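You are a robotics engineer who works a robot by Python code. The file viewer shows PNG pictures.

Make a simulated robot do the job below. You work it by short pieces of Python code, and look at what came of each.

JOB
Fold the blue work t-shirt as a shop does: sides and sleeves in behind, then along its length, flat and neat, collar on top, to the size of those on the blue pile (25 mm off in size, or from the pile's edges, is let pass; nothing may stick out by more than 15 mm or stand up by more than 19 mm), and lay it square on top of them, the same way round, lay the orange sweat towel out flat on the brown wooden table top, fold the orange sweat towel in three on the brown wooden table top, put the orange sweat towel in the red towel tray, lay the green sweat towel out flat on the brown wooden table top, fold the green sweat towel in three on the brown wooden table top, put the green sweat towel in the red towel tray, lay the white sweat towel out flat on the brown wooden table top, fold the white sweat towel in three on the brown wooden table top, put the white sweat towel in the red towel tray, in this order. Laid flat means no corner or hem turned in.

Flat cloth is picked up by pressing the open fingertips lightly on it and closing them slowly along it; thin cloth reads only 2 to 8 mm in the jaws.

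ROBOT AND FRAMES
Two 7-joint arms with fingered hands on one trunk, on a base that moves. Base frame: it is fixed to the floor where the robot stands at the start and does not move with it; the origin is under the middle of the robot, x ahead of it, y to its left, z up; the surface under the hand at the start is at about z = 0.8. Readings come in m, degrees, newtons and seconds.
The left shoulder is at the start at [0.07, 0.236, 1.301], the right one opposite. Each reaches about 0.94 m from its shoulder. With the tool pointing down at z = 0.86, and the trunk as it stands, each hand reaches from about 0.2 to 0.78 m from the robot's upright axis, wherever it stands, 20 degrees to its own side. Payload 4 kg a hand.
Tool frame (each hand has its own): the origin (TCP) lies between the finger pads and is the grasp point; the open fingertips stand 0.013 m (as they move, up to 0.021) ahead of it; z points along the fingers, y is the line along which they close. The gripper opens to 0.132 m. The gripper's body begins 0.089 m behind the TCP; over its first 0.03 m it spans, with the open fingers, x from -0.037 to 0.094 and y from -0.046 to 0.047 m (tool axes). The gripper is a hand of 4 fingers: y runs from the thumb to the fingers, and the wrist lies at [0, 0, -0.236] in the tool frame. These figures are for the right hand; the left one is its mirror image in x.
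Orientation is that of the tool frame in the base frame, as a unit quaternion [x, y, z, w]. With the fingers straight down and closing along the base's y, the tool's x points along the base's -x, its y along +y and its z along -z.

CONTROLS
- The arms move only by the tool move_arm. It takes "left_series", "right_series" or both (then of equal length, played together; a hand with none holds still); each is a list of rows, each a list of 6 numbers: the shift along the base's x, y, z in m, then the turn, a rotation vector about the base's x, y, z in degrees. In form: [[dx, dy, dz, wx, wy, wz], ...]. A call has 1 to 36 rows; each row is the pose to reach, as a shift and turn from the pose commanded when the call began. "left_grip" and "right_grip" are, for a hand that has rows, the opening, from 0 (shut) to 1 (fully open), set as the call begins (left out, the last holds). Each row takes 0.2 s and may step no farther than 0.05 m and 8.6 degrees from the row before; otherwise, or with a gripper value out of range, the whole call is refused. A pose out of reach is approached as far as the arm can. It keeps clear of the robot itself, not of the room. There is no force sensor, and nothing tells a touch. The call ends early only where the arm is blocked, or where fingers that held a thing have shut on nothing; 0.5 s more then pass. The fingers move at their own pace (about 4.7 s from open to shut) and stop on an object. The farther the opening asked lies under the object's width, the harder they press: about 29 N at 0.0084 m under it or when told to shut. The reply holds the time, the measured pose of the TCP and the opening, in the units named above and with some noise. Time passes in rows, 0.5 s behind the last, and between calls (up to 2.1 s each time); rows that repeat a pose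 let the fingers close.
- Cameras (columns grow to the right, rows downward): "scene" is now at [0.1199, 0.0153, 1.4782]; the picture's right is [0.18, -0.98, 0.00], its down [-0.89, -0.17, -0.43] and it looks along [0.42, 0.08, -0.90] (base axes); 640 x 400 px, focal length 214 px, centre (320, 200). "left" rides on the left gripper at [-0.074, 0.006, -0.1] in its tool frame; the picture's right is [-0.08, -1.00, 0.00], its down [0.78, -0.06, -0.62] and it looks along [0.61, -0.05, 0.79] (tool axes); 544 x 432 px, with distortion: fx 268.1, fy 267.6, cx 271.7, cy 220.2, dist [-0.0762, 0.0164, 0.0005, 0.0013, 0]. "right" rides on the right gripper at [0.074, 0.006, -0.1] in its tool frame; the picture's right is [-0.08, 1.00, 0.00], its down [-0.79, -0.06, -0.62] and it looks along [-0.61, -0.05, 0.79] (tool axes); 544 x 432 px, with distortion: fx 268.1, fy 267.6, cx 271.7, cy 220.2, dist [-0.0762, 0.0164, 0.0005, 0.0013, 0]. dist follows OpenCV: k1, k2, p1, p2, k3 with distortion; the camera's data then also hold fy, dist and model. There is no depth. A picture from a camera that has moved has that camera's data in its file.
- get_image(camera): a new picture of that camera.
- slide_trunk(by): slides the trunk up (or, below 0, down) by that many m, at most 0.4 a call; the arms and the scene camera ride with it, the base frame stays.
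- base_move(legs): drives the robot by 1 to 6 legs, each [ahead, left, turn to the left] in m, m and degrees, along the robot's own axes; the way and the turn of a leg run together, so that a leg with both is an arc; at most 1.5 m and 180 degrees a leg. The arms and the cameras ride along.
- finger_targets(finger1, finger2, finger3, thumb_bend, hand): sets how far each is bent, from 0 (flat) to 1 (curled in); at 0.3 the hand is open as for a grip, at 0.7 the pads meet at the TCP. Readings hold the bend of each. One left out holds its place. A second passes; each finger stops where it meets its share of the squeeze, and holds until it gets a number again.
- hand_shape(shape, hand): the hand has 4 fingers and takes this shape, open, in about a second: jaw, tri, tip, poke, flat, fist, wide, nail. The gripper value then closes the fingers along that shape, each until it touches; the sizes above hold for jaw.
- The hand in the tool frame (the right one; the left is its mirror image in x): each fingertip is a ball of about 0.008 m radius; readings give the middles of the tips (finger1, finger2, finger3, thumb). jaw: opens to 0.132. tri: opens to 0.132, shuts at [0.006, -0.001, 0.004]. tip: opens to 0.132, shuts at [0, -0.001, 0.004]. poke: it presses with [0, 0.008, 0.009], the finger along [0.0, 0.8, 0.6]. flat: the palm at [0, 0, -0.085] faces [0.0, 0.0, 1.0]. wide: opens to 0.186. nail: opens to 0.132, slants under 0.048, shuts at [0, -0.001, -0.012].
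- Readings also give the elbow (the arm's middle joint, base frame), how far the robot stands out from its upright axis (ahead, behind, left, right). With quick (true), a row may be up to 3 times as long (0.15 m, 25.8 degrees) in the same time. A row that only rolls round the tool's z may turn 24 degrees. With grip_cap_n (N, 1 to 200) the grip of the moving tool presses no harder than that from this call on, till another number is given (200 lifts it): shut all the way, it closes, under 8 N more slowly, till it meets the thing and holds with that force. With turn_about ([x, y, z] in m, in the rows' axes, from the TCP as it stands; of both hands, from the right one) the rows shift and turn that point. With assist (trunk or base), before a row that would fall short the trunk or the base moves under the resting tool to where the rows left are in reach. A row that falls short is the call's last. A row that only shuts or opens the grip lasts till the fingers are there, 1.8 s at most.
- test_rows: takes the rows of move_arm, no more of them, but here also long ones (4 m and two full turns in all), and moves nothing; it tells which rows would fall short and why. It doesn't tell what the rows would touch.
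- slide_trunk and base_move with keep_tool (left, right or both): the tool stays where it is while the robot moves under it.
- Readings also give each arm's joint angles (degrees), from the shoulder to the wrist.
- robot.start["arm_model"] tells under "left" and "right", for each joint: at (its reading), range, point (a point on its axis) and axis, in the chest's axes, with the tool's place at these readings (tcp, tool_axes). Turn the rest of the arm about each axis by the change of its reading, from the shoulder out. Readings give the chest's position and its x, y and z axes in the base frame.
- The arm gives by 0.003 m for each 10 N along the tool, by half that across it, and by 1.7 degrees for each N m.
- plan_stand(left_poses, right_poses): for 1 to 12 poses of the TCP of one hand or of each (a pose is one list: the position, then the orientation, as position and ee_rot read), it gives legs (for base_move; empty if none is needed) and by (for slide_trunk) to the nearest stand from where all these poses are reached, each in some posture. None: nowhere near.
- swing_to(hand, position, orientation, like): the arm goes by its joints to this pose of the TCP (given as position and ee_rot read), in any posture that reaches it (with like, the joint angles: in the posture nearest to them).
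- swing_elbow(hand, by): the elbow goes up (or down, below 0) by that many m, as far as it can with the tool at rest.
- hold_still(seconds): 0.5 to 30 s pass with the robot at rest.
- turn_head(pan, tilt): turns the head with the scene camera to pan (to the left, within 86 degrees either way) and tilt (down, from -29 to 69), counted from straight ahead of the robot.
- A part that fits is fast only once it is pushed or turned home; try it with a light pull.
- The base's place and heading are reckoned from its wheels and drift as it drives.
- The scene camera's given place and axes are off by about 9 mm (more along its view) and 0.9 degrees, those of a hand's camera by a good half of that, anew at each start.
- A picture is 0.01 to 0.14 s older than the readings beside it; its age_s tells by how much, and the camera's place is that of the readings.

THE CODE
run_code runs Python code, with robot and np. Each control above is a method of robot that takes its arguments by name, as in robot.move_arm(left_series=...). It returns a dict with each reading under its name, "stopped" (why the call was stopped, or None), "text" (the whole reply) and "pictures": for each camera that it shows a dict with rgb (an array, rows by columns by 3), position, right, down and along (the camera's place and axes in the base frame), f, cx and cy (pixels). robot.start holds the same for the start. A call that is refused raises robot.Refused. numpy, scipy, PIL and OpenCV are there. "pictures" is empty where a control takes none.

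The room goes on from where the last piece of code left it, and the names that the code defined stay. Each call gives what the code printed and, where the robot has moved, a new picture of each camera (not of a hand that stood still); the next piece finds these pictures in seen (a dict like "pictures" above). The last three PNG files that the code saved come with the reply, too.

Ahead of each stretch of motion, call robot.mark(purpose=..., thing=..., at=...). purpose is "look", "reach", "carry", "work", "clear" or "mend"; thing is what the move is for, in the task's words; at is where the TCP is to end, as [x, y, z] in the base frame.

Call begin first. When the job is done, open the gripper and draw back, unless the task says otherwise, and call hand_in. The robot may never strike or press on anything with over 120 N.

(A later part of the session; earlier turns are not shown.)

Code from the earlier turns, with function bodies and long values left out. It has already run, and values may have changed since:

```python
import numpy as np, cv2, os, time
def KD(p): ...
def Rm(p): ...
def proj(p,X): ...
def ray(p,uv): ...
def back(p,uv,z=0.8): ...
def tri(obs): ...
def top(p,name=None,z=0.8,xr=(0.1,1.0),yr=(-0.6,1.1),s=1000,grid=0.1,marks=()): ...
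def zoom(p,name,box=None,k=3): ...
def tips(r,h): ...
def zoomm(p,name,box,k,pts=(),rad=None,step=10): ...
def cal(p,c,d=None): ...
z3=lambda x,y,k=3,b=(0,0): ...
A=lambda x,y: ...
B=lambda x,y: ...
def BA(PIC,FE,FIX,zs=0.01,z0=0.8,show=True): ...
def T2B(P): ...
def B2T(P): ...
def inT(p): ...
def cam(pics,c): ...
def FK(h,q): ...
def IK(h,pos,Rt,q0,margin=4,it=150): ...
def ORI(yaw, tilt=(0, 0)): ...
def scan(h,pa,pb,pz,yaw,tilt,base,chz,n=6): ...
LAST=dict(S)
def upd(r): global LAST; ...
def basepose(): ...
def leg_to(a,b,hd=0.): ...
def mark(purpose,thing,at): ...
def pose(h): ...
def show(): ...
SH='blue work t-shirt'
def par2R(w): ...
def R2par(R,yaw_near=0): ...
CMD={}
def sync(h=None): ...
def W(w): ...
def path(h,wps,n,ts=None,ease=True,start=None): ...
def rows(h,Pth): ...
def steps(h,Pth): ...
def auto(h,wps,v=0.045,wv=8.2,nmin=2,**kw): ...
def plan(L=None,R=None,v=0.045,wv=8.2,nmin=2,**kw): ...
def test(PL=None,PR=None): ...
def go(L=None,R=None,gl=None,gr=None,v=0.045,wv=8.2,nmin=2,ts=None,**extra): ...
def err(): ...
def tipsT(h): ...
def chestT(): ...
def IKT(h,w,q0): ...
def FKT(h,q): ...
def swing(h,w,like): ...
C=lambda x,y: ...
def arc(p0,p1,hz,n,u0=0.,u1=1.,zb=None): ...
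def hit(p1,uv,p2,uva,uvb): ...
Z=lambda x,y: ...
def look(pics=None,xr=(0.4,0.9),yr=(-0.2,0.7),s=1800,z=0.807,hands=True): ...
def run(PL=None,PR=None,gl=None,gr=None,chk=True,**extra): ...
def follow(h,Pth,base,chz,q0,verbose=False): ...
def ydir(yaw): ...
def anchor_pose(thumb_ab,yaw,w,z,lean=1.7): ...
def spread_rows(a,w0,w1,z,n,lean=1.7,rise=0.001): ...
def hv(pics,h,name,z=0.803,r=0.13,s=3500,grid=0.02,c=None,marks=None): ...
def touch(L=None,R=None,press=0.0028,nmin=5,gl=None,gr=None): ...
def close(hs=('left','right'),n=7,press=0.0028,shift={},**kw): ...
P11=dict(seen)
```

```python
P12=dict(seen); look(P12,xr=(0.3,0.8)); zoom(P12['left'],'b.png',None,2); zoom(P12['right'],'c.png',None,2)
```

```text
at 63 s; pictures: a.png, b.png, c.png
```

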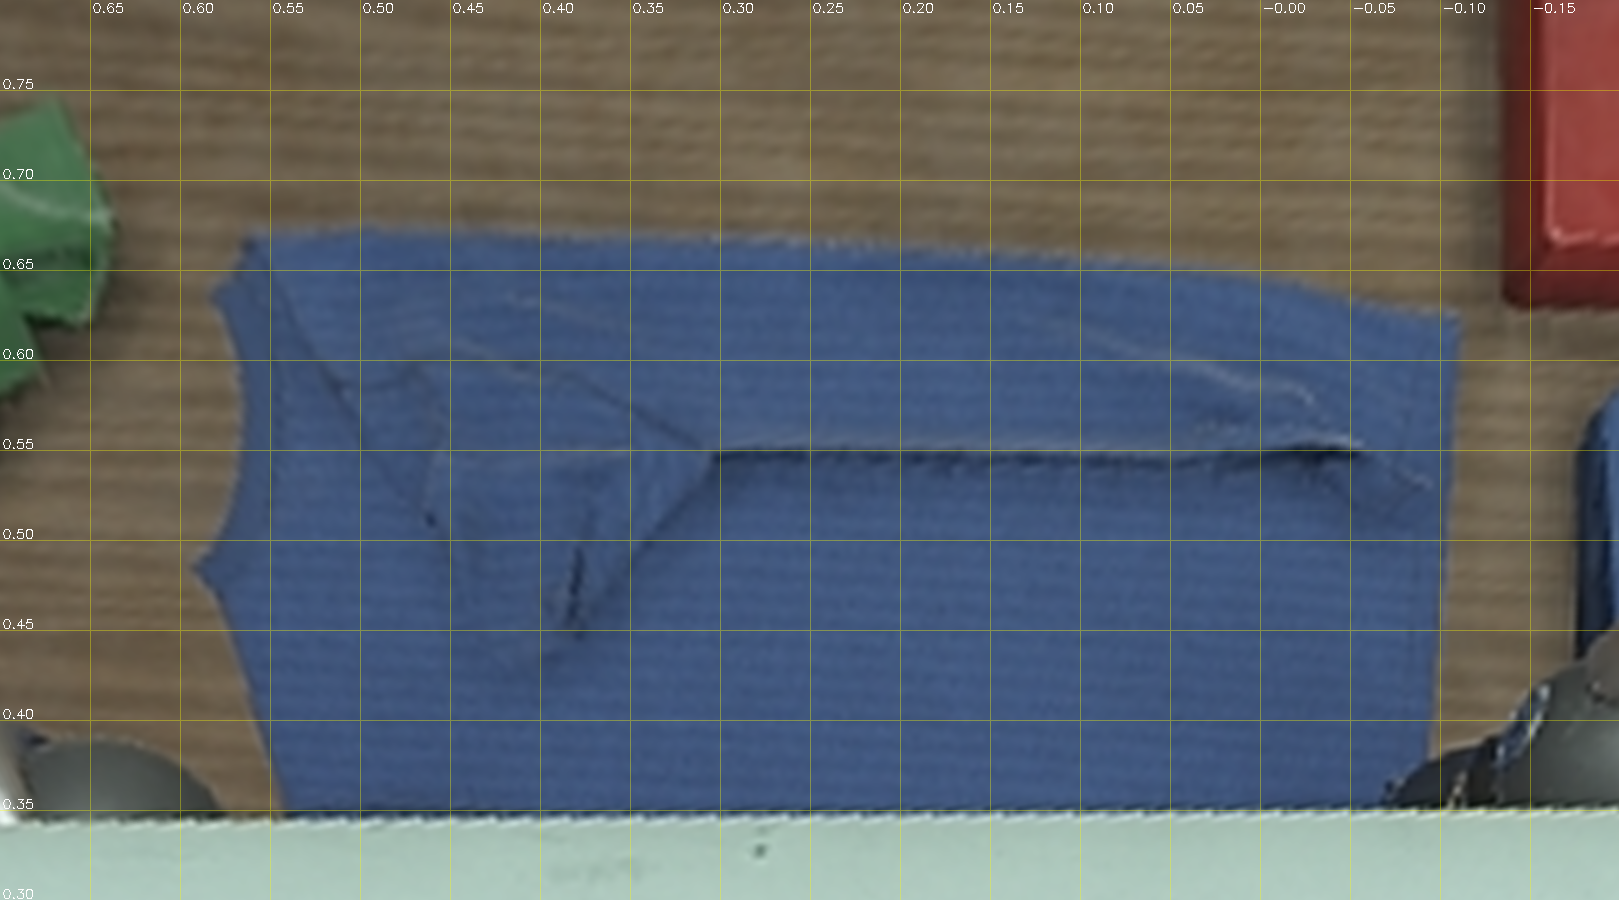

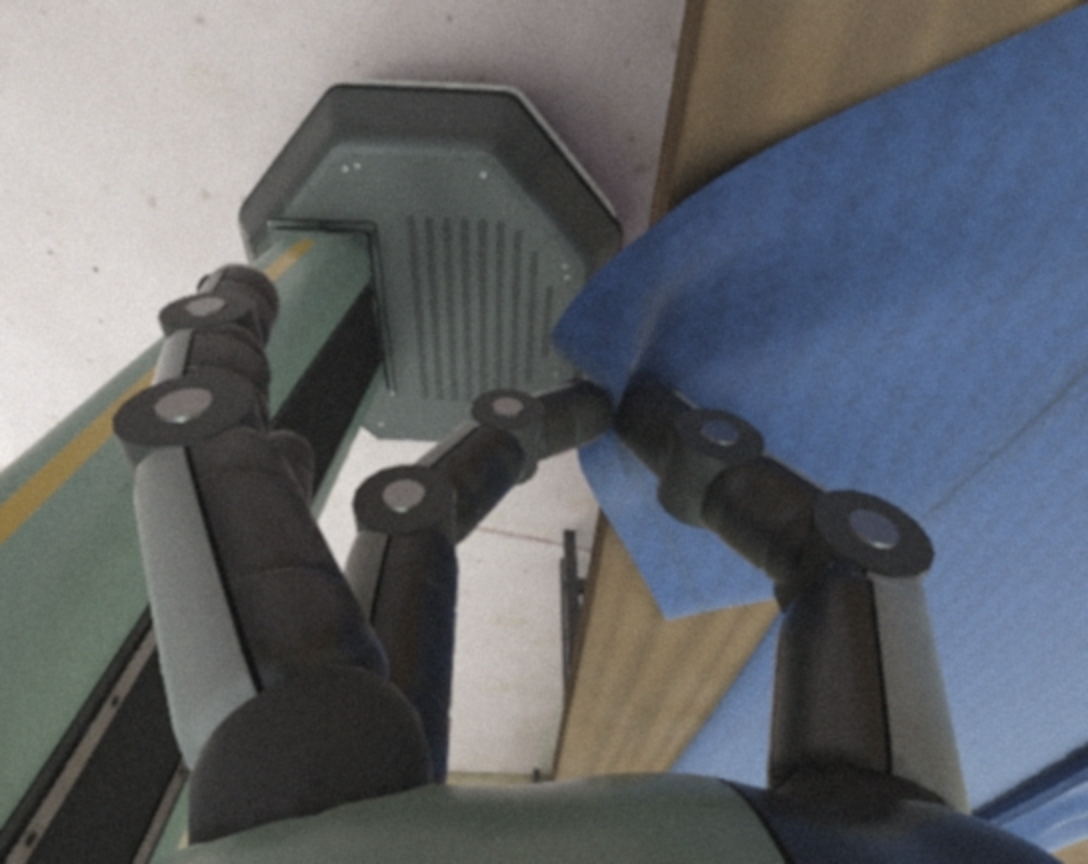

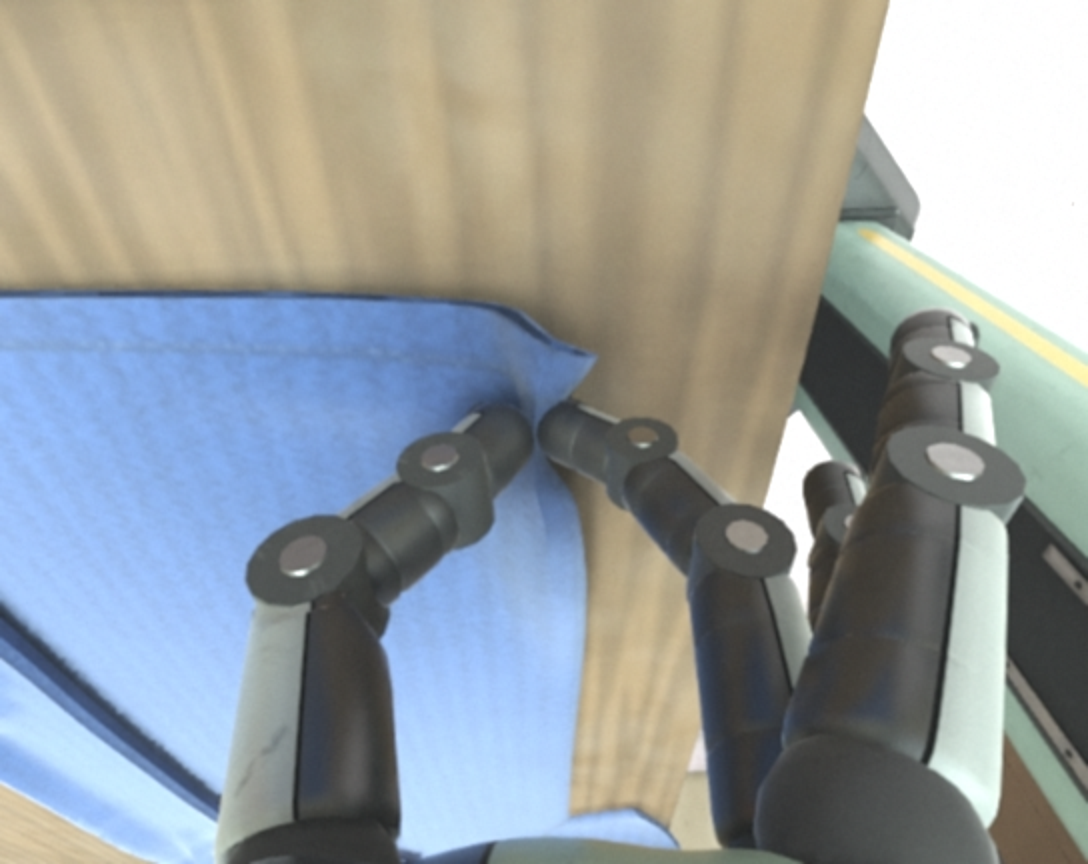

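```python
mark('work',SH,[0.58,0.403,0.835])
L0=CMD['left'].copy(); R0=CMD['right'].copy()
L1=[0.572,0.404,0.842,90,-20,0]; R1=[0.436,-0.066,0.832,90,-25,0]
n=22
PL=arc(L0,L1,0.150,n); PR=arc(R0,R1,0.052,n); print(steps('left',PL))
run(PL,PR); err()
```

```text
(np.float64(0.02678015719547952), np.float64(0.9090909090909147))
Traceback (most recent call last):
  File "code46", line 7, in <module>
    run(PL,PR); err()
    ~~~^^^^^^^
  File "code30", line 9, in run
    if not t.startswith('every row'): raise RuntimeError(t)
                                      ^^^^^^^^^^^^^^^^^^^^^
RuntimeError: left hand would fall short: row 3, 4, 5, 6, 7 (row 3: joint 4 at its end (1 is at the shoulder); short by 0.004 m and 0.0 degrees; another posture of the arm reaches the last pose; with assist the robot looks for a place from which the rows are in reach)
left fingertips at the last pose, as now bent (base frame): [[0.389, 0.527, 0.865], [0.467, 0.521, 0.839], [0.4, 0.482, 0.865], [0.483, 0.524, 0.834]]
right fingertips at the last pose, as now bent (base frame): [[0.369, -0.008, 0.869], [0.433, 0.03, 0.829], [0.365, 0.038, 0.861], [0.449, 0.034, 0.823]]
at 63 s; pictures: scene
```

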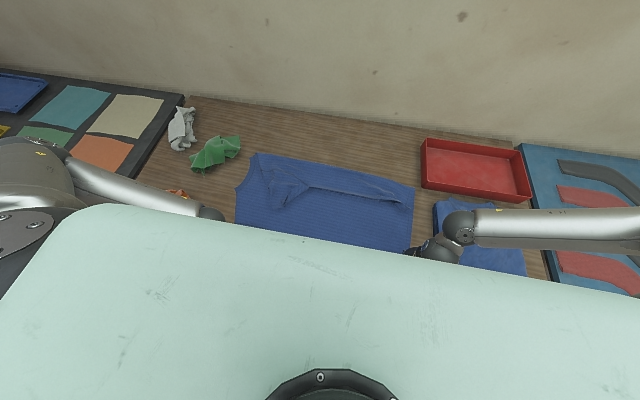

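```python
P13=dict(seen); look(P13,xr=(0.3,0.8))
top(cam(P13,'left'),'b.png',z=0.807,xr=(0.33,0.75),yr=(-0.1,0.52),s=2400,grid=0.05)
top(cam(P13,'right'),'c.png',z=0.807,xr=(0.30,0.70),yr=(-0.15,0.47),s=2400,grid=0.05)
```

```text
at 63 s; pictures: a.png, b.png, c.png
```

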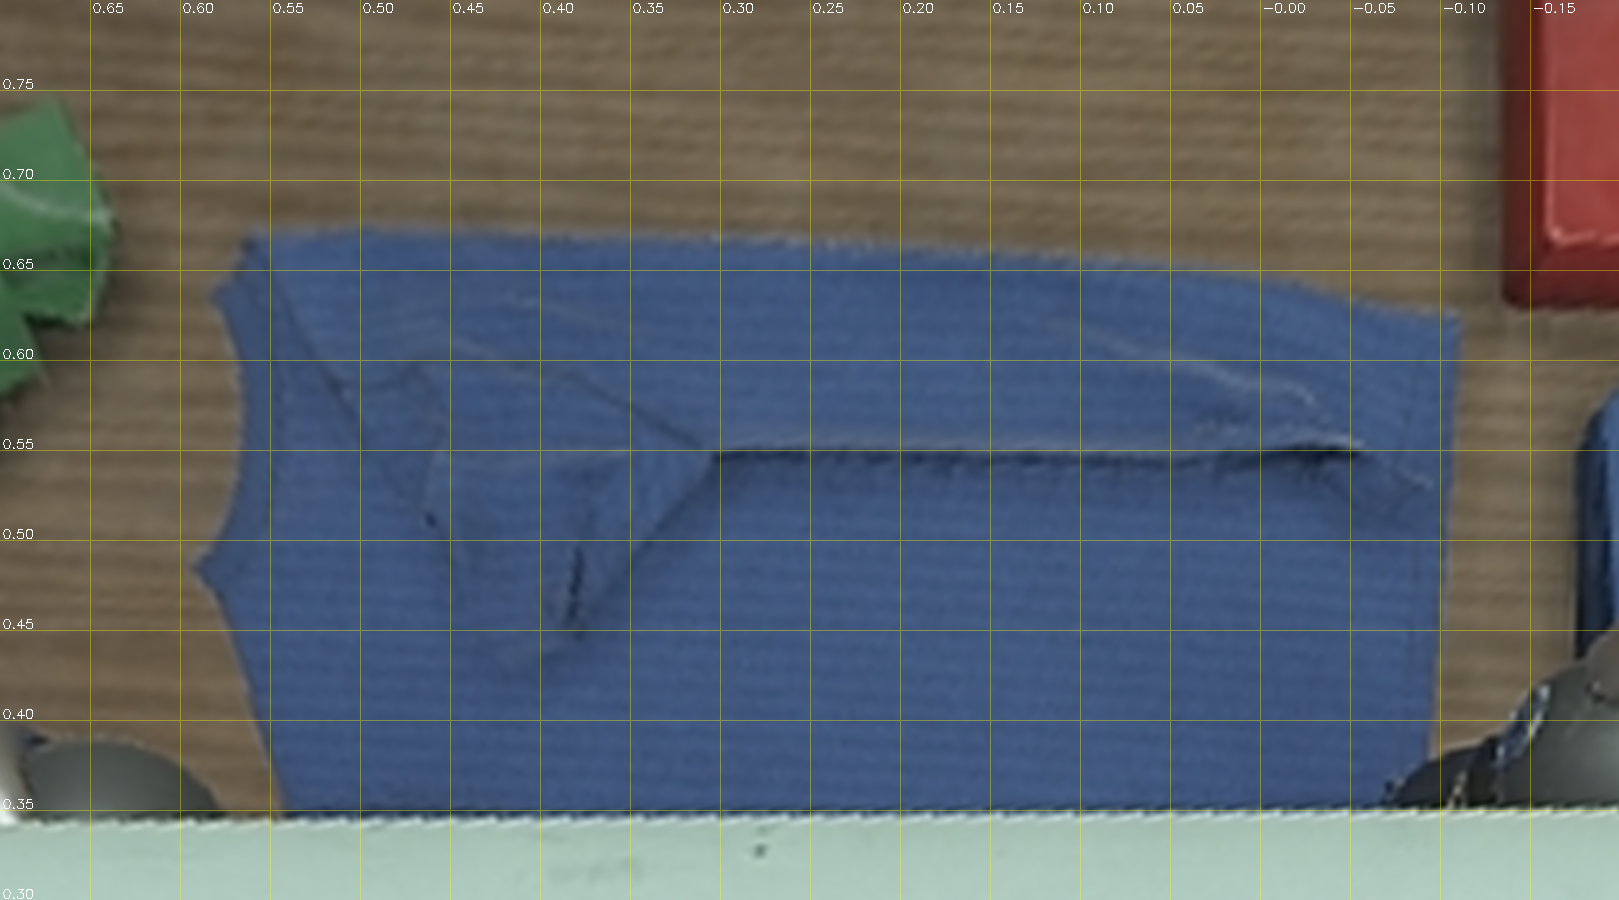

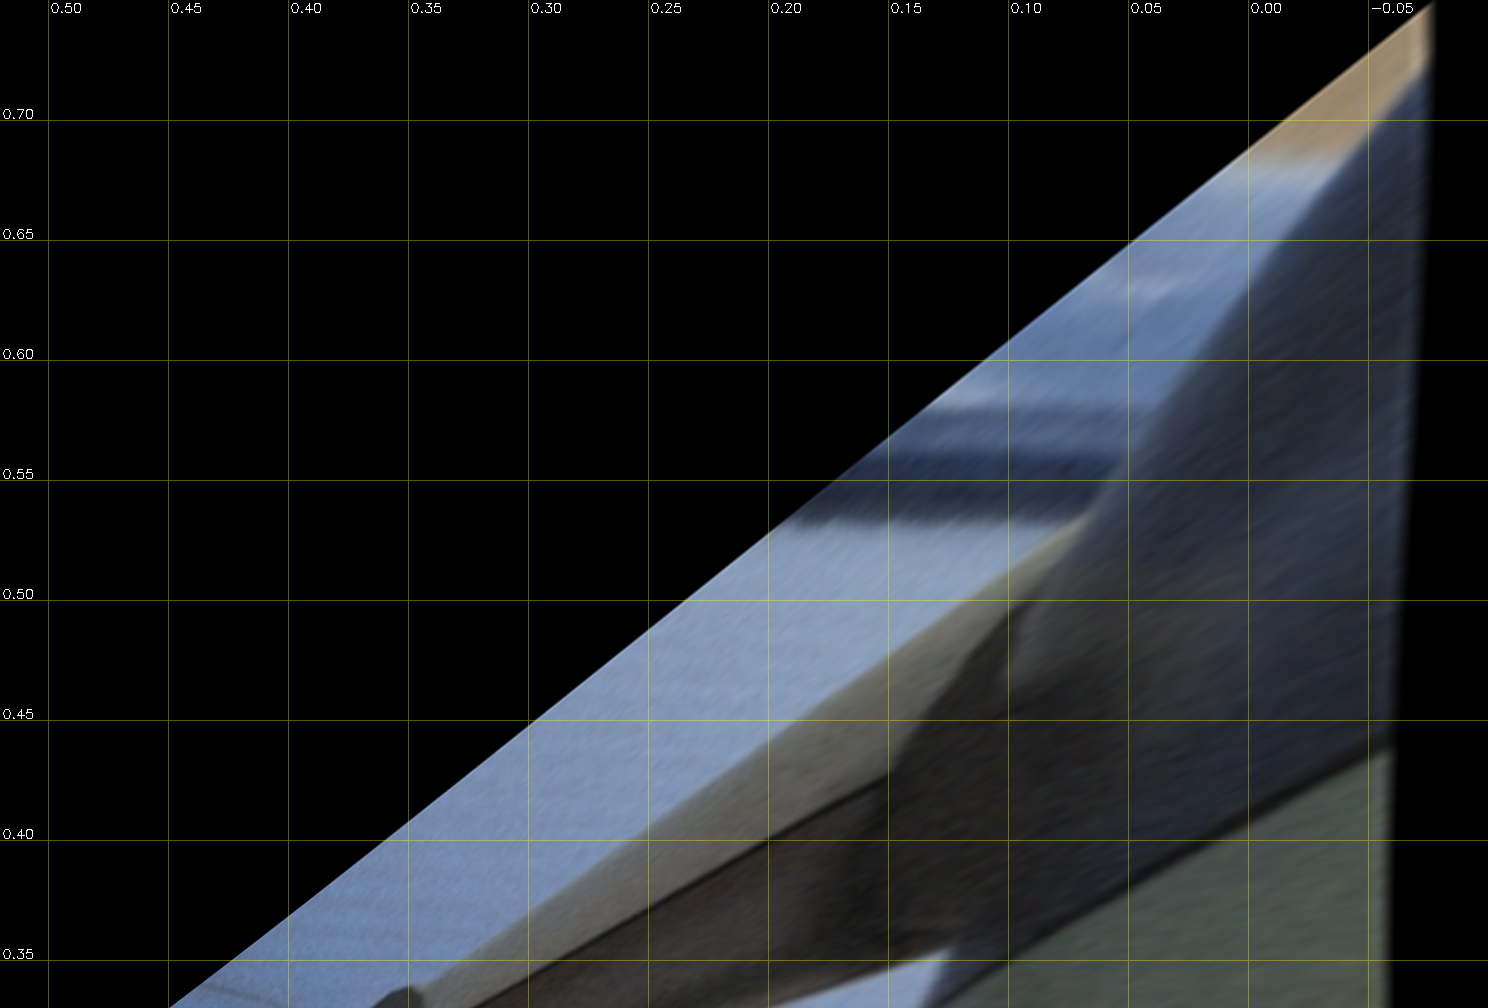

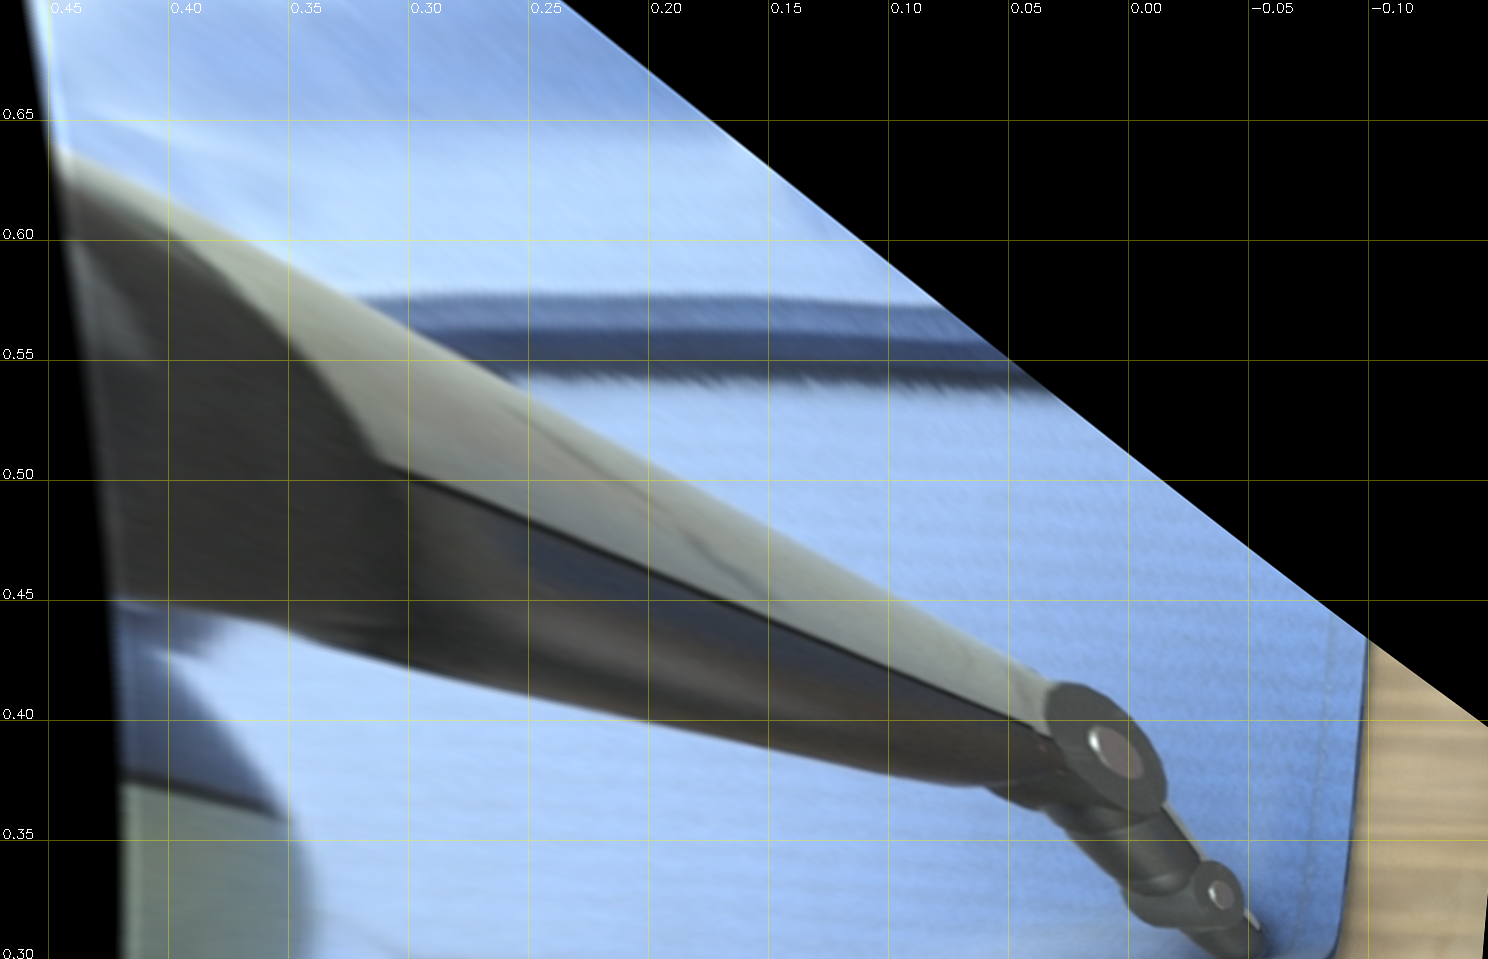

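```python
PL=arc(L0,L1,0.150,n); PR=arc(R0,R1,0.052,n)
PL[:,4]=np.maximum(-20,-5.5*np.arange(1,n+1))
run(PL,PR); err()
```

```text
left meas-cmd mm [-0.3 -0.6  0.1] deg [ 0.  -0.1  0. ] w 0.0073 bend [0.26, 0.74, 0.26, 0.63]
right meas-cmd mm [-0.3 -0.9  0.8] deg [ 0.2 -0.1 -0.1] w 0.0 bend [0.17, 0.71, 0.27, 0.68]
at 69 s; pictures: scene, right, left
```

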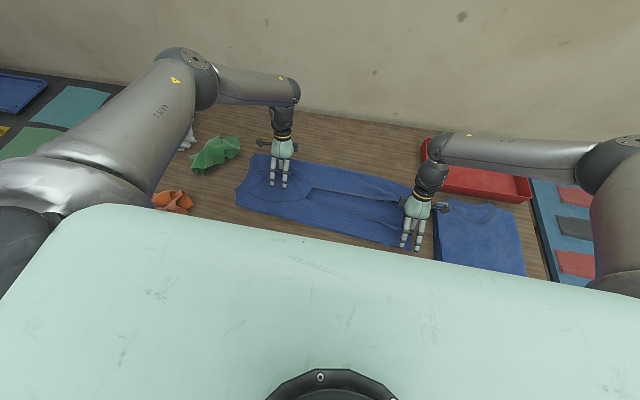

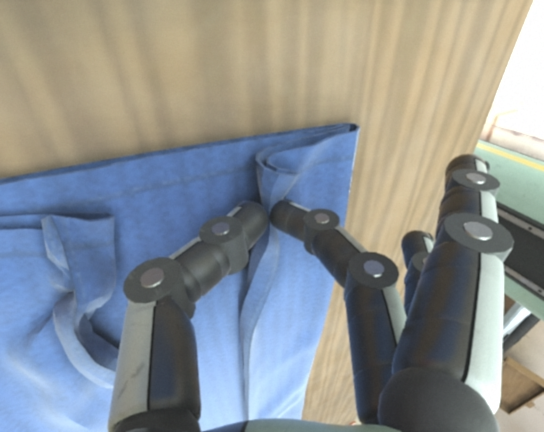

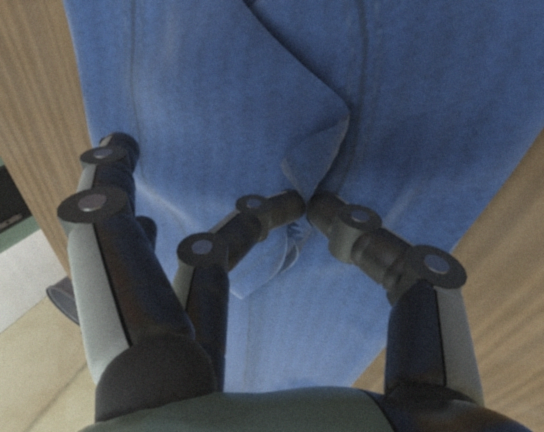

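```python
P13=dict(seen); look(P13,xr=(0.3,0.8))
top(cam(P13,'left'),'b.png',z=0.807,xr=(0.33,0.75),yr=(0.0,0.52),s=2400,grid=0.05)
top(cam(P13,'right'),'c.png',z=0.807,xr=(0.30,0.70),yr=(-0.15,0.37),s=2400,grid=0.05)
```

```text
at 69 s; pictures: a.png, b.png, c.png
```

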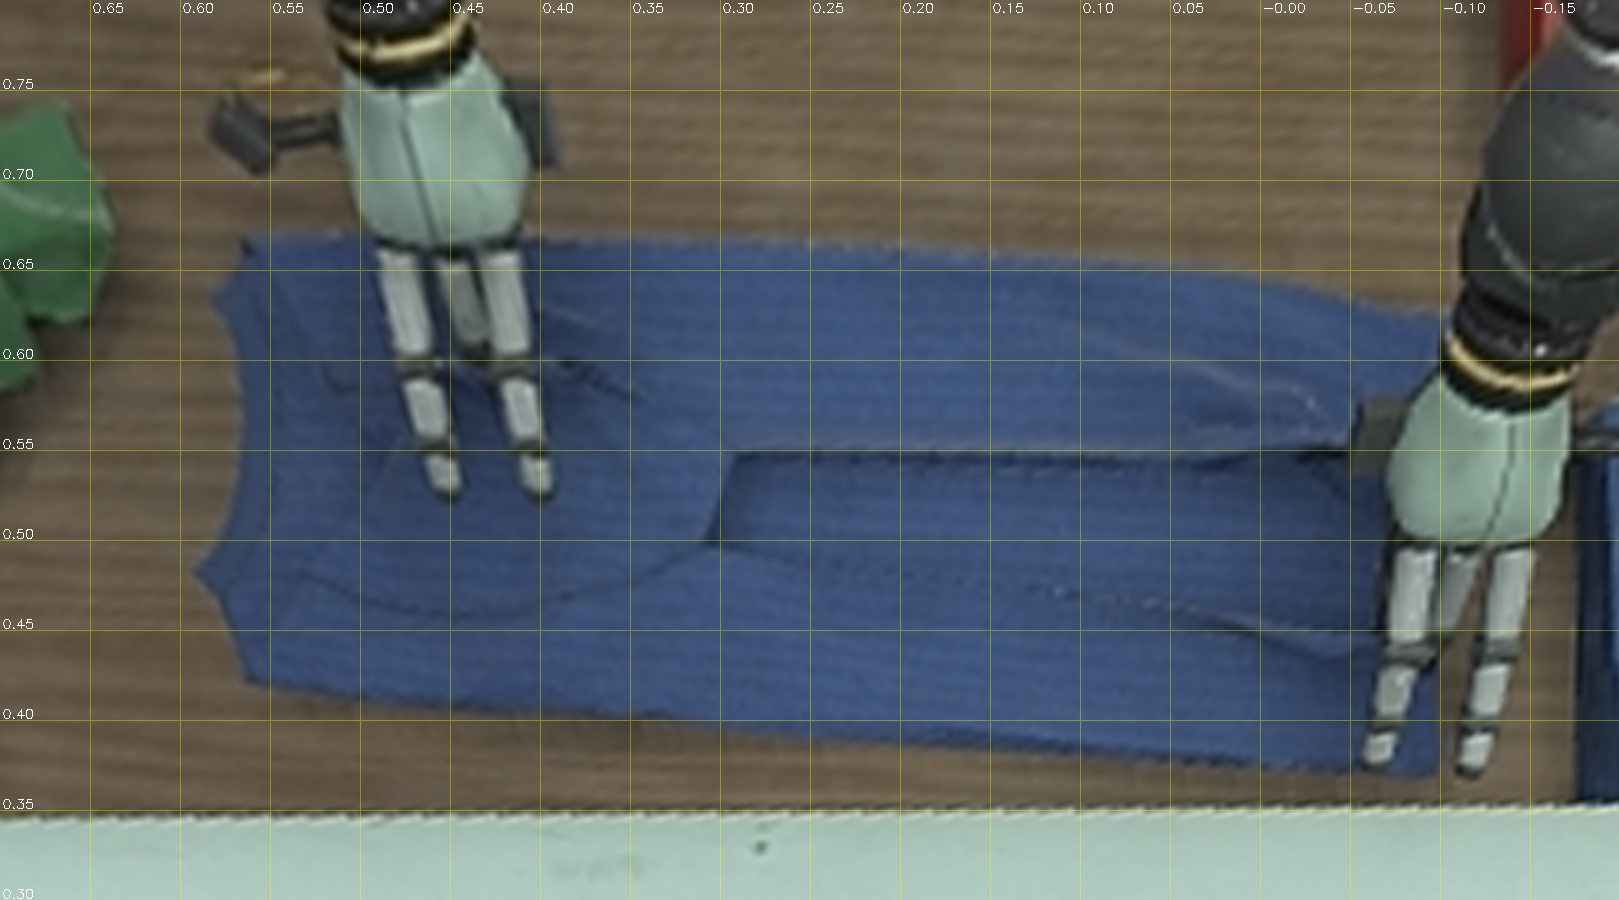

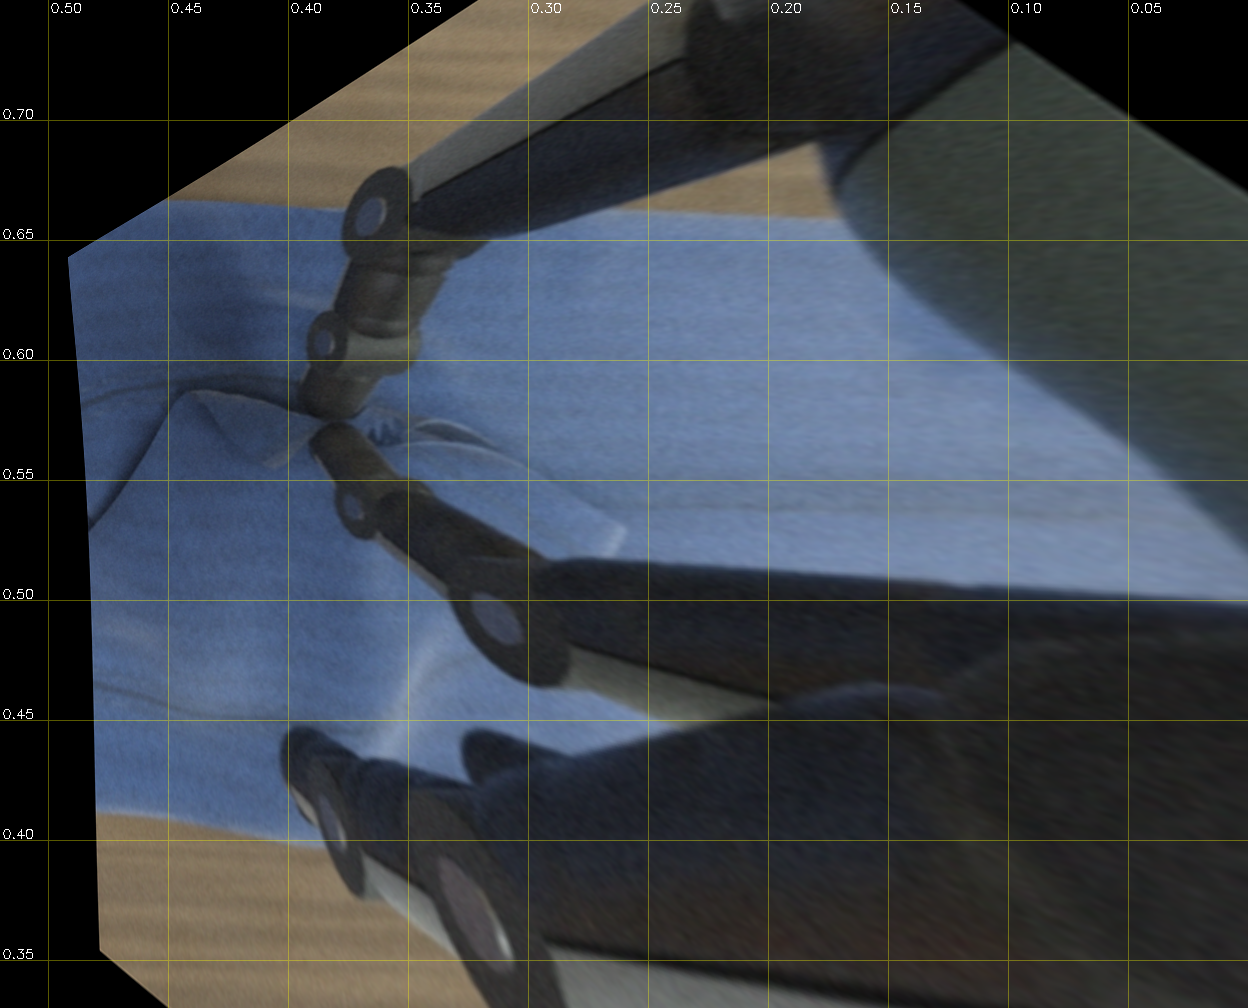

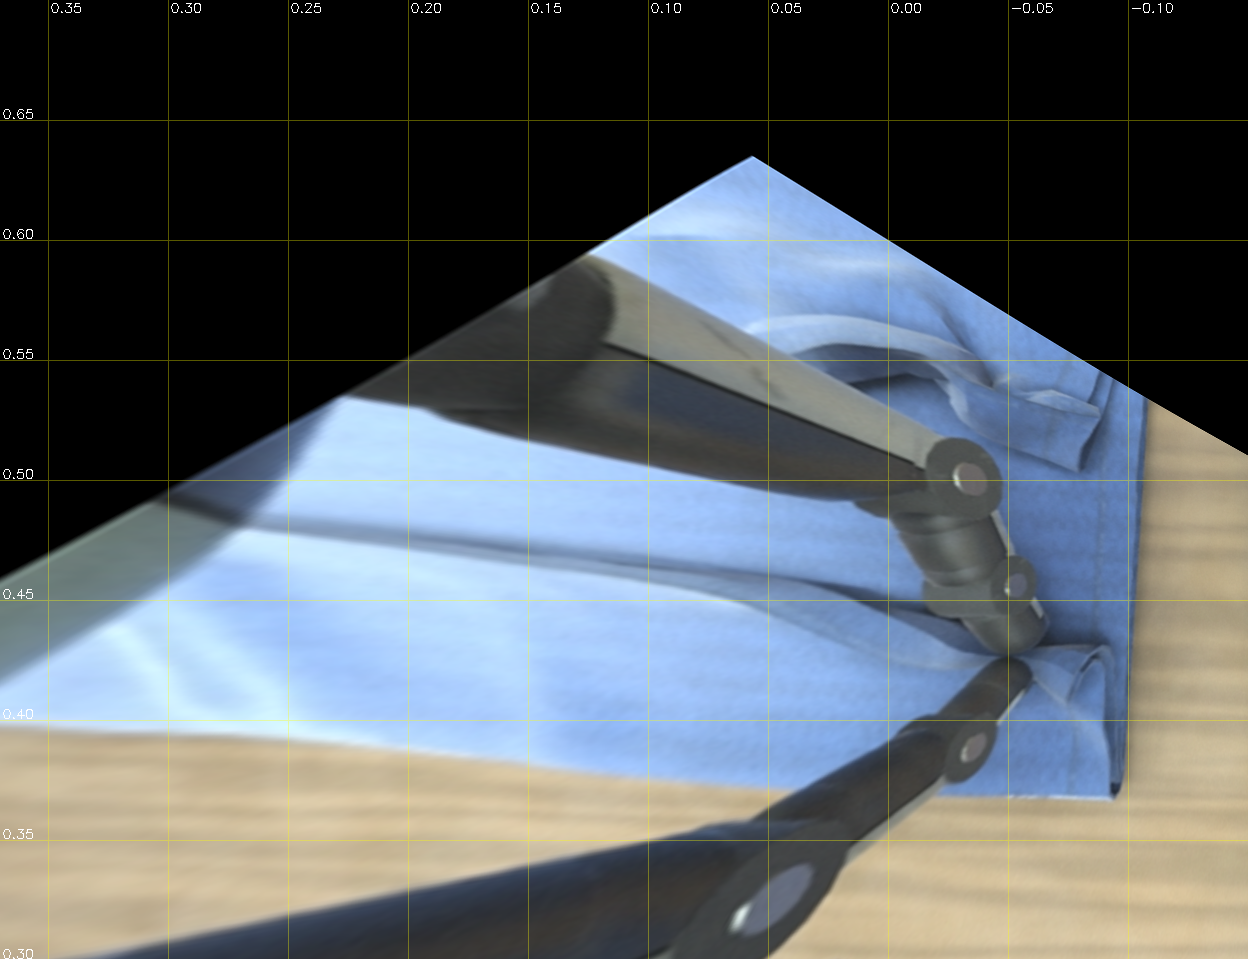

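```python
mark('clear',SH,[0.62,0.404,0.90])
go([[0.574,0.404,0.828,90,-8,0]],[[0.438,-0.066,0.825,90,-10,0]],nmin=3)
Lw=[[0.576,0.404,0.825,90,0,0],[0.58,0.405,0.823,90,2,0],[0.63,0.408,0.822,90,2,0],[0.635,0.408,0.85,90,0,0]]
Rw=[[0.438,-0.066,0.823,90,0,0],[0.442,-0.066,0.8215,90,2,0],[0.487,-0.067,0.8215,90,2,0],[0.49,-0.067,0.85,90,0,0]]
ts=[0.15,0.3,0.78,1]
run(path('left',Lw,14,ts=ts,ease=False),path('right',Rw,14,ts=ts,ease=False),gl=0.02,gr=0.02)
go([[0.56,0.44,0.95,90,0,0]],[[0.47,-0.07,0.95,90,0,0]],nmin=4)
err()
```

```text
left meas-cmd mm [-0.2  0.2 -0.1] deg [0.1 0.1 0.1] w 0.0199 bend [0.01, 0.64, 0.01, 0.64]
right meas-cmd mm [-0.6  0.2  0.6] deg [-0.  -0.2  0.2] w 0.0203 bend [0.02, 0.64, 0.01, 0.64]
at 75 s; pictures: scene, right, left
```

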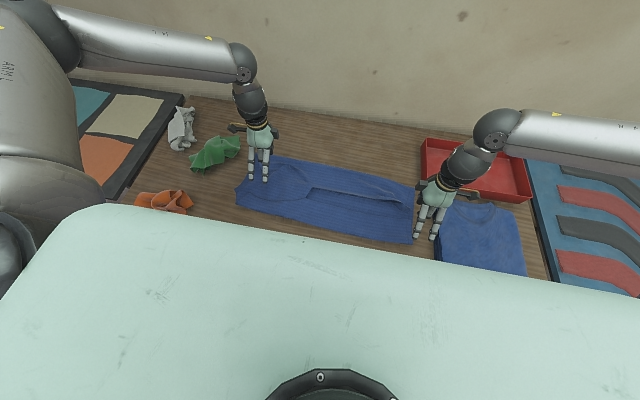

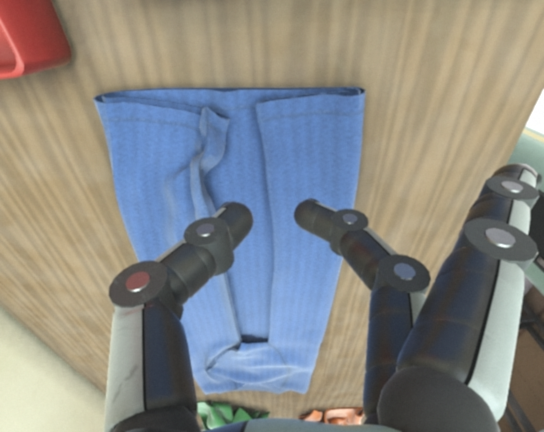

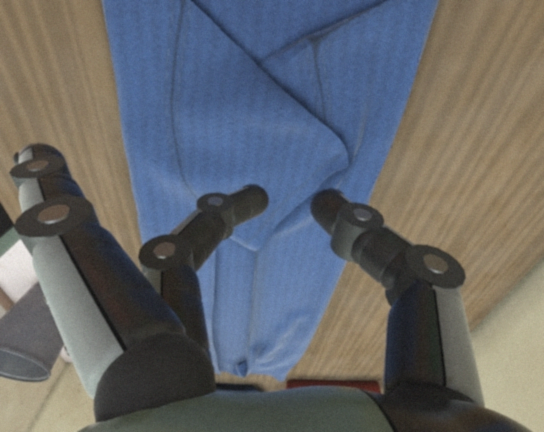

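```python
P14=dict(seen); look(P14,xr=(0.3,0.8))
top(cam(P14,'left'),'b.png',z=0.807,xr=(0.33,0.75),yr=(0.1,0.62),s=2400,grid=0.05)
top(cam(P14,'right'),'c.png',z=0.807,xr=(0.33,0.70),yr=(-0.15,0.27),s=3000,grid=0.02)
```

```text
at 75 s; pictures: a.png, b.png, c.png
```

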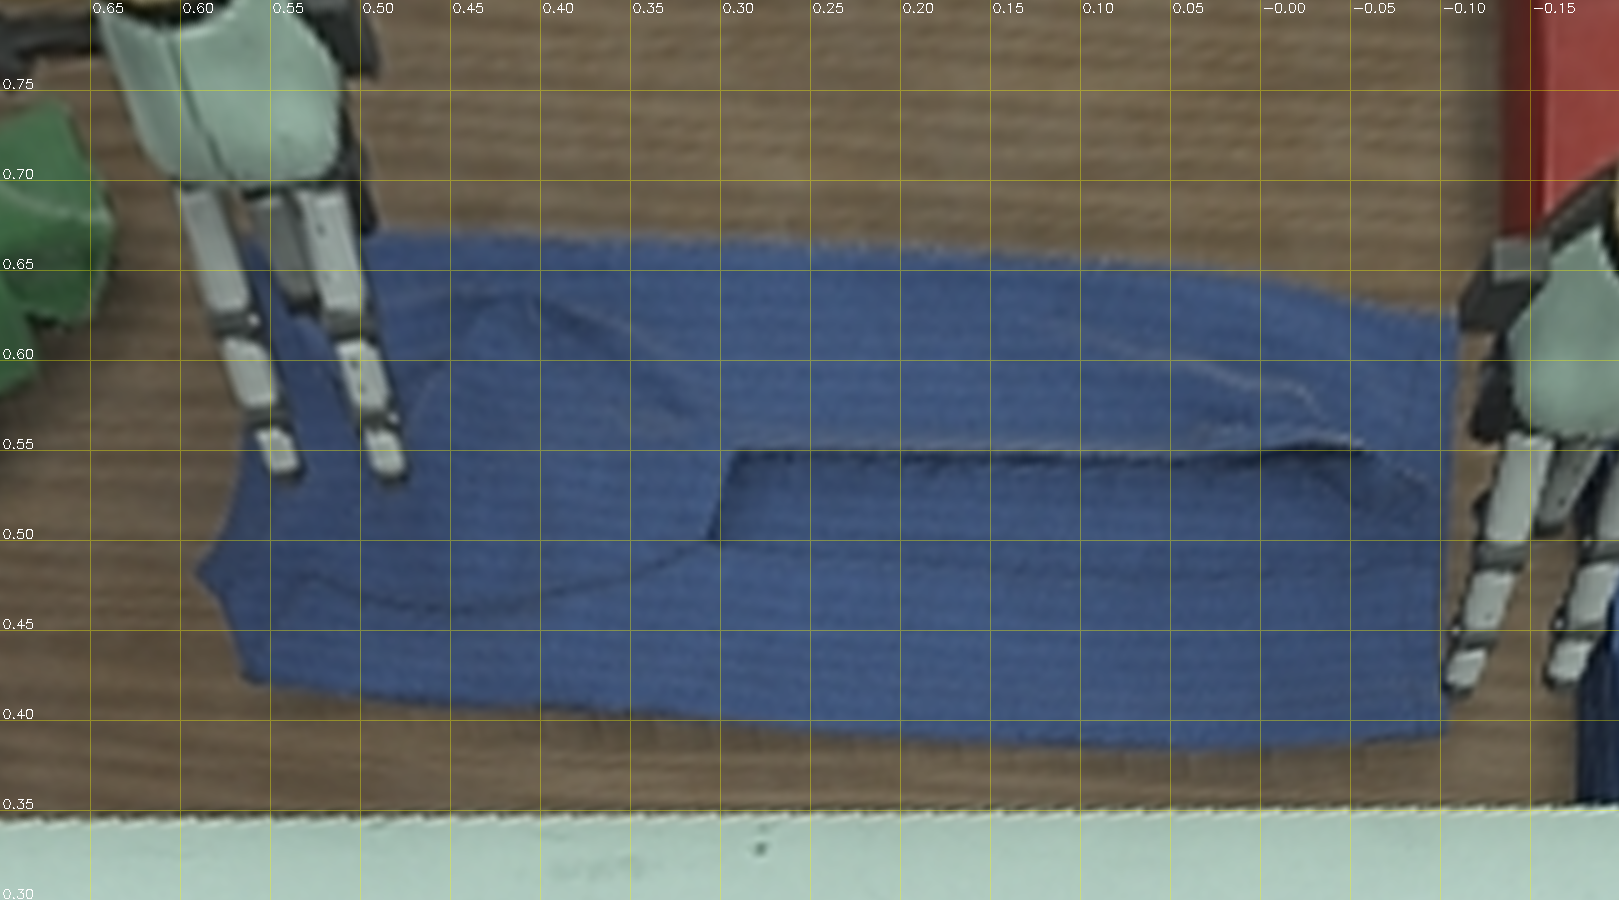

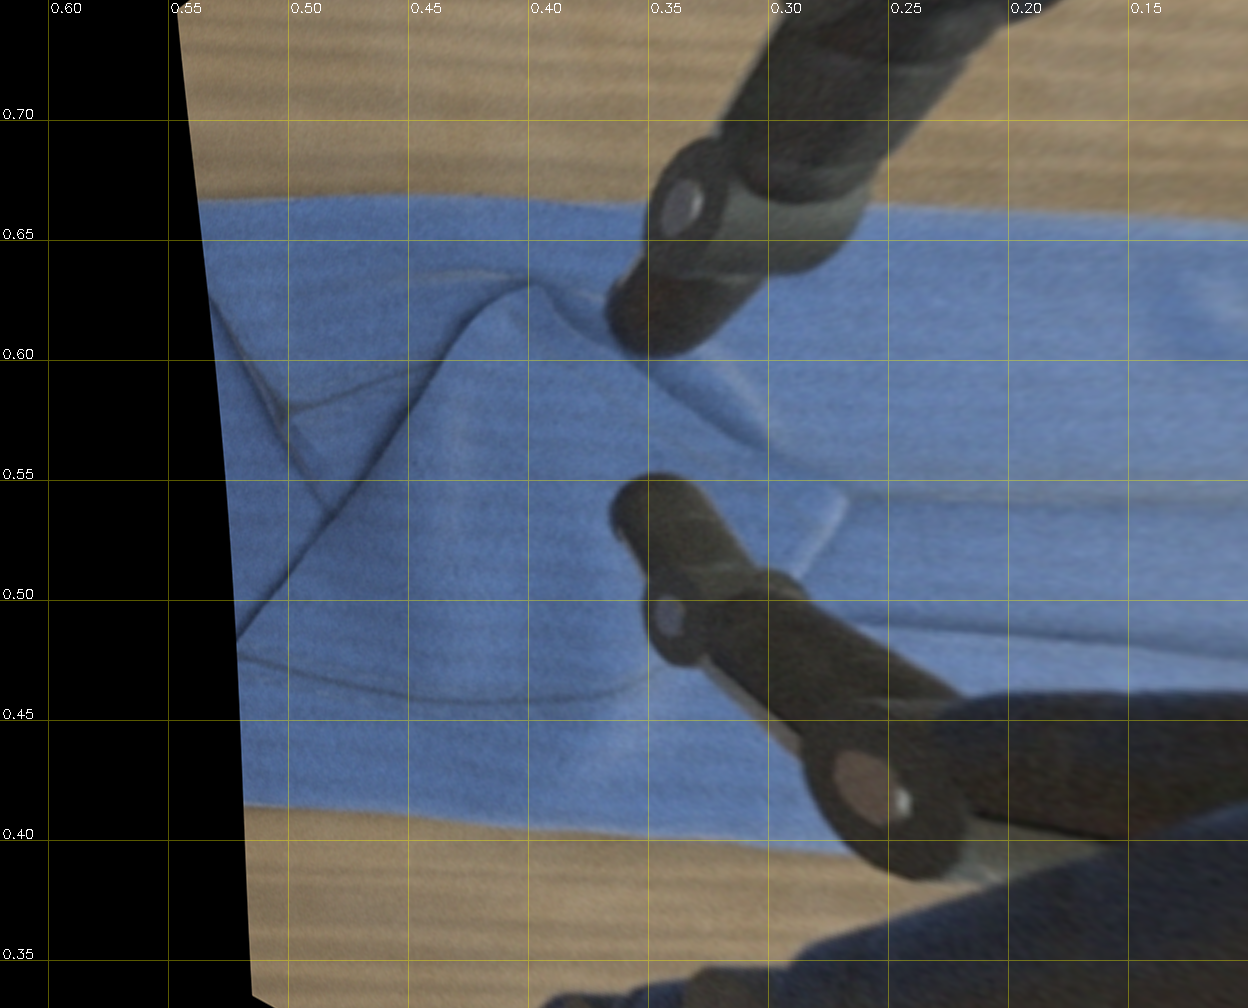

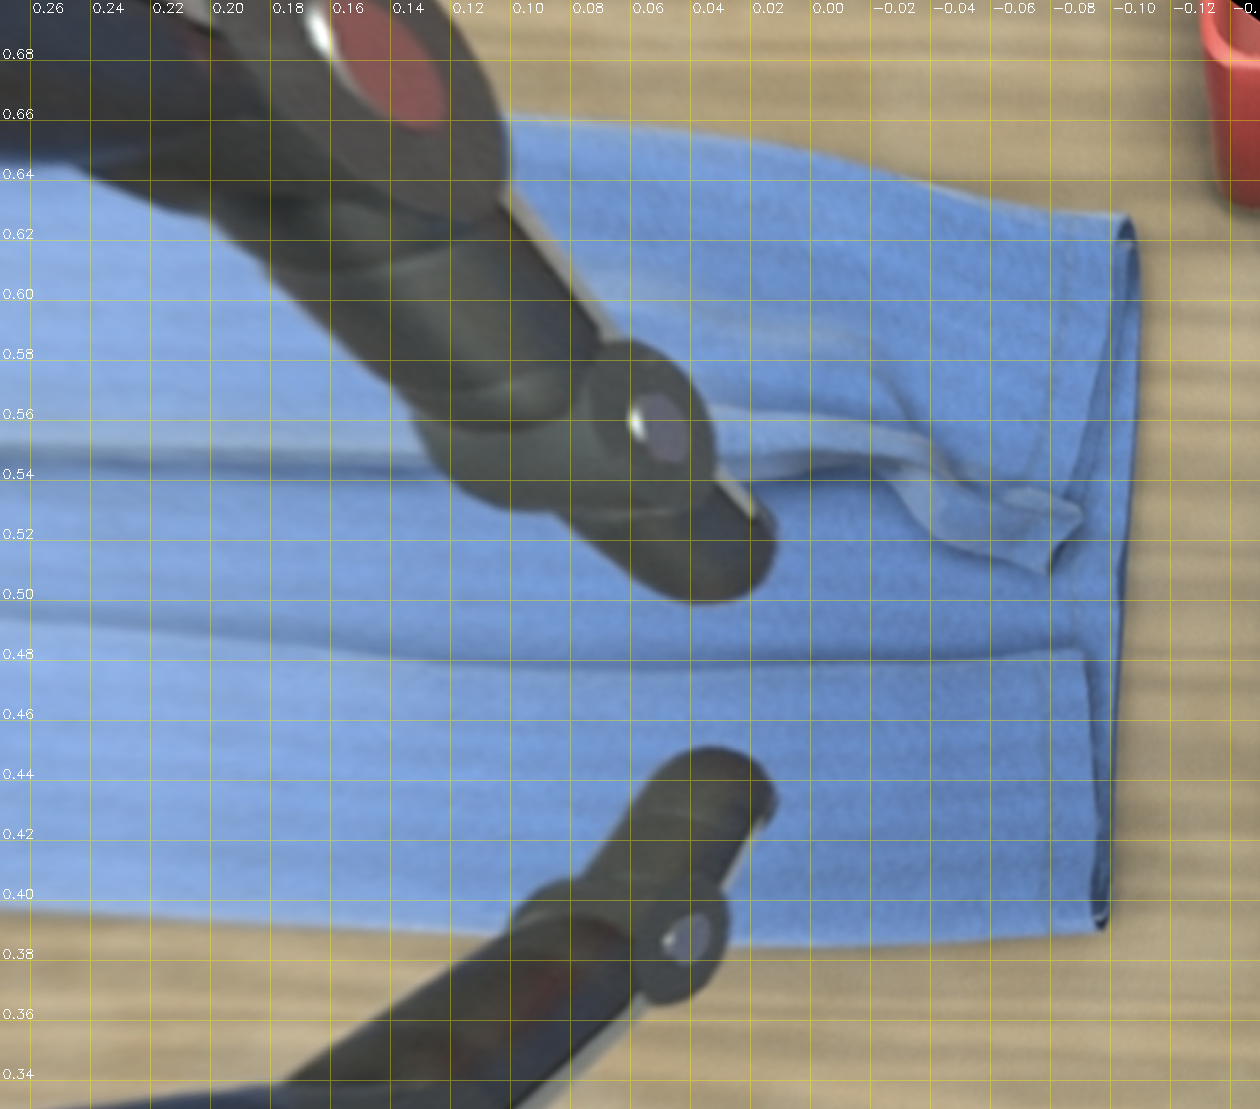

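```python
qL=LAST['left_joint angles']; qR=LAST['right_joint angles']
def mind(h,Pth,base,chz):
    s=np.array([base[0]+0.066,base[1]+(0.233 if h=='left' else -0.238),chz]); d=[]
    for w in Pth:
        w=W(w); d.append(np.linalg.norm(w[:3]-0.236*par2R(w).apply([0,0,1])-s))
    return round(min(d),3),round(max(d),3)
for b0,b1,ba,chz in((0.0,0.36,0.05,1.37),(-0.03,0.40,0.07,1.37),(0.02,0.38,0.10,1.37)):
    d=b1-b0
    A1=[[0.56,0.28,0.82,45],[0.555,0.0,0.82,10],[0.595,-0.088,0.815,0],[0.60,-0.06,0.9,0],[0.60,0.02,0.98,0]]
    B1=[[0.47,-0.2,0.95,60],[0.42,-0.088,0.815,0],[0.425,-0.06,0.9,0],[0.425,0.02,0.98,0]]
    A2=[[0.61,0.02+d,0.98,0],[0.62,0.5,0.92,0,0,-10],[0.625,0.54,0.84,0,0,-15],[0.64,0.56,0.815,0]]
    B2=[[0.435,0.02+d,0.98,0],[0.445,0.5,0.92,0,0,-10],[0.45,0.55,0.84,0,0,-15],[0.445,0.56,0.815,0]]
    print(b0,b1,ba)
    l=follow('left',A1,(ba,b0),chz,qL); r_=follow('right',B1,(ba,b0),chz,qR)
    print(' L1',l,mind('left',A1,(ba,b0),chz)); print(' R1',r_,mind('right',B1,(ba,b0),chz))
    print(' L2',follow('left',A2,(ba,b1),chz,l[2]),mind('left',A2,(ba,b1),chz)); print(' R2',follow('right',B2,(ba,b1),chz,r_[2]),mind('right',B2,(ba,b1),chz))
```

```text
0.0 0.36 0.05
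 L1 (np.float64(0.0), [87, 35, -135, 86, -44, 1, -82], [97, 7, -117, 80, -65, 12, -106]) (np.float64(0.546), np.float64(0.659))
 R1 (np.float64(0.0), [89, 43, -110, 118, -72, -10, 13], [86, 8, -100, 109, -81, -7, 101]) (np.float64(0.401), np.float64(0.465))
 L2 (np.float64(0.0), [97, 6, -118, 78, -65, 13, -107], [82, 18, -130, 63, -48, 11, -128]) (np.float64(0.551), np.float64(0.614))
 R2 (np.float64(30.6), [86, 8, -100, 108, -81, -7, 99], [45, -20, -71, 48, -76, -52, 52]) (np.float64(0.438), np.float64(0.665))
-0.03 0.4 0.07
 L1 (np.float64(0.0), [88, 40, -136, 90, -43, -1, -85], [100, 12, -120, 89, -62, 10, -103]) (np.float64(0.522), np.float64(0.63))
 R1 (np.float64(0.0), [88, 39, -109, 120, -73, -12, 20], [86, 2, -101, 108, -81, -7, 106]) (np.float64(0.387), np.float64(0.463))
 L2 (np.float64(0.0), [100, 11, -120, 87, -62, 11, -104], [83, 15, -131, 68, -47, 8, -121]) (np.float64(0.531), np.float64(0.601))
 R2 (np.float64(18.4), [86, 3, -101, 106, -81, -6, 104], [63, -17, -105, 62, -72, -20, 79]) (np.float64(0.443), np.float64(0.626))
0.02 0.38 0.1
 L1 (np.float64(0.0), [87, 38, -134, 97, -45, -7, -78], [94, 8, -111, 89, -70, 5, -99]) (np.float64(0.505), np.float64(0.634))
 R1 (np.float64(0.0), [89, 49, -112, 127, -72, -14, 16], [86, 9, -102, 120, -81, -9, 111]) (np.float64(0.356), np.float64(0.428))
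 L2 (np.float64(0.0), [94, 8, -111, 87, -70, 6, -100], [81, 23, -123, 76, -52, 0, -124]) (np.float64(0.509), np.float64(0.574))
 R2 (np.float64(23.5), [86, 10, -102, 119, -81, -9, 109], [61, -20, -104, 62, -74, -22, 82]) (np.float64(0.391), np.float64(0.626))
at 75 s; pictures: none, as the robot has not moved
```

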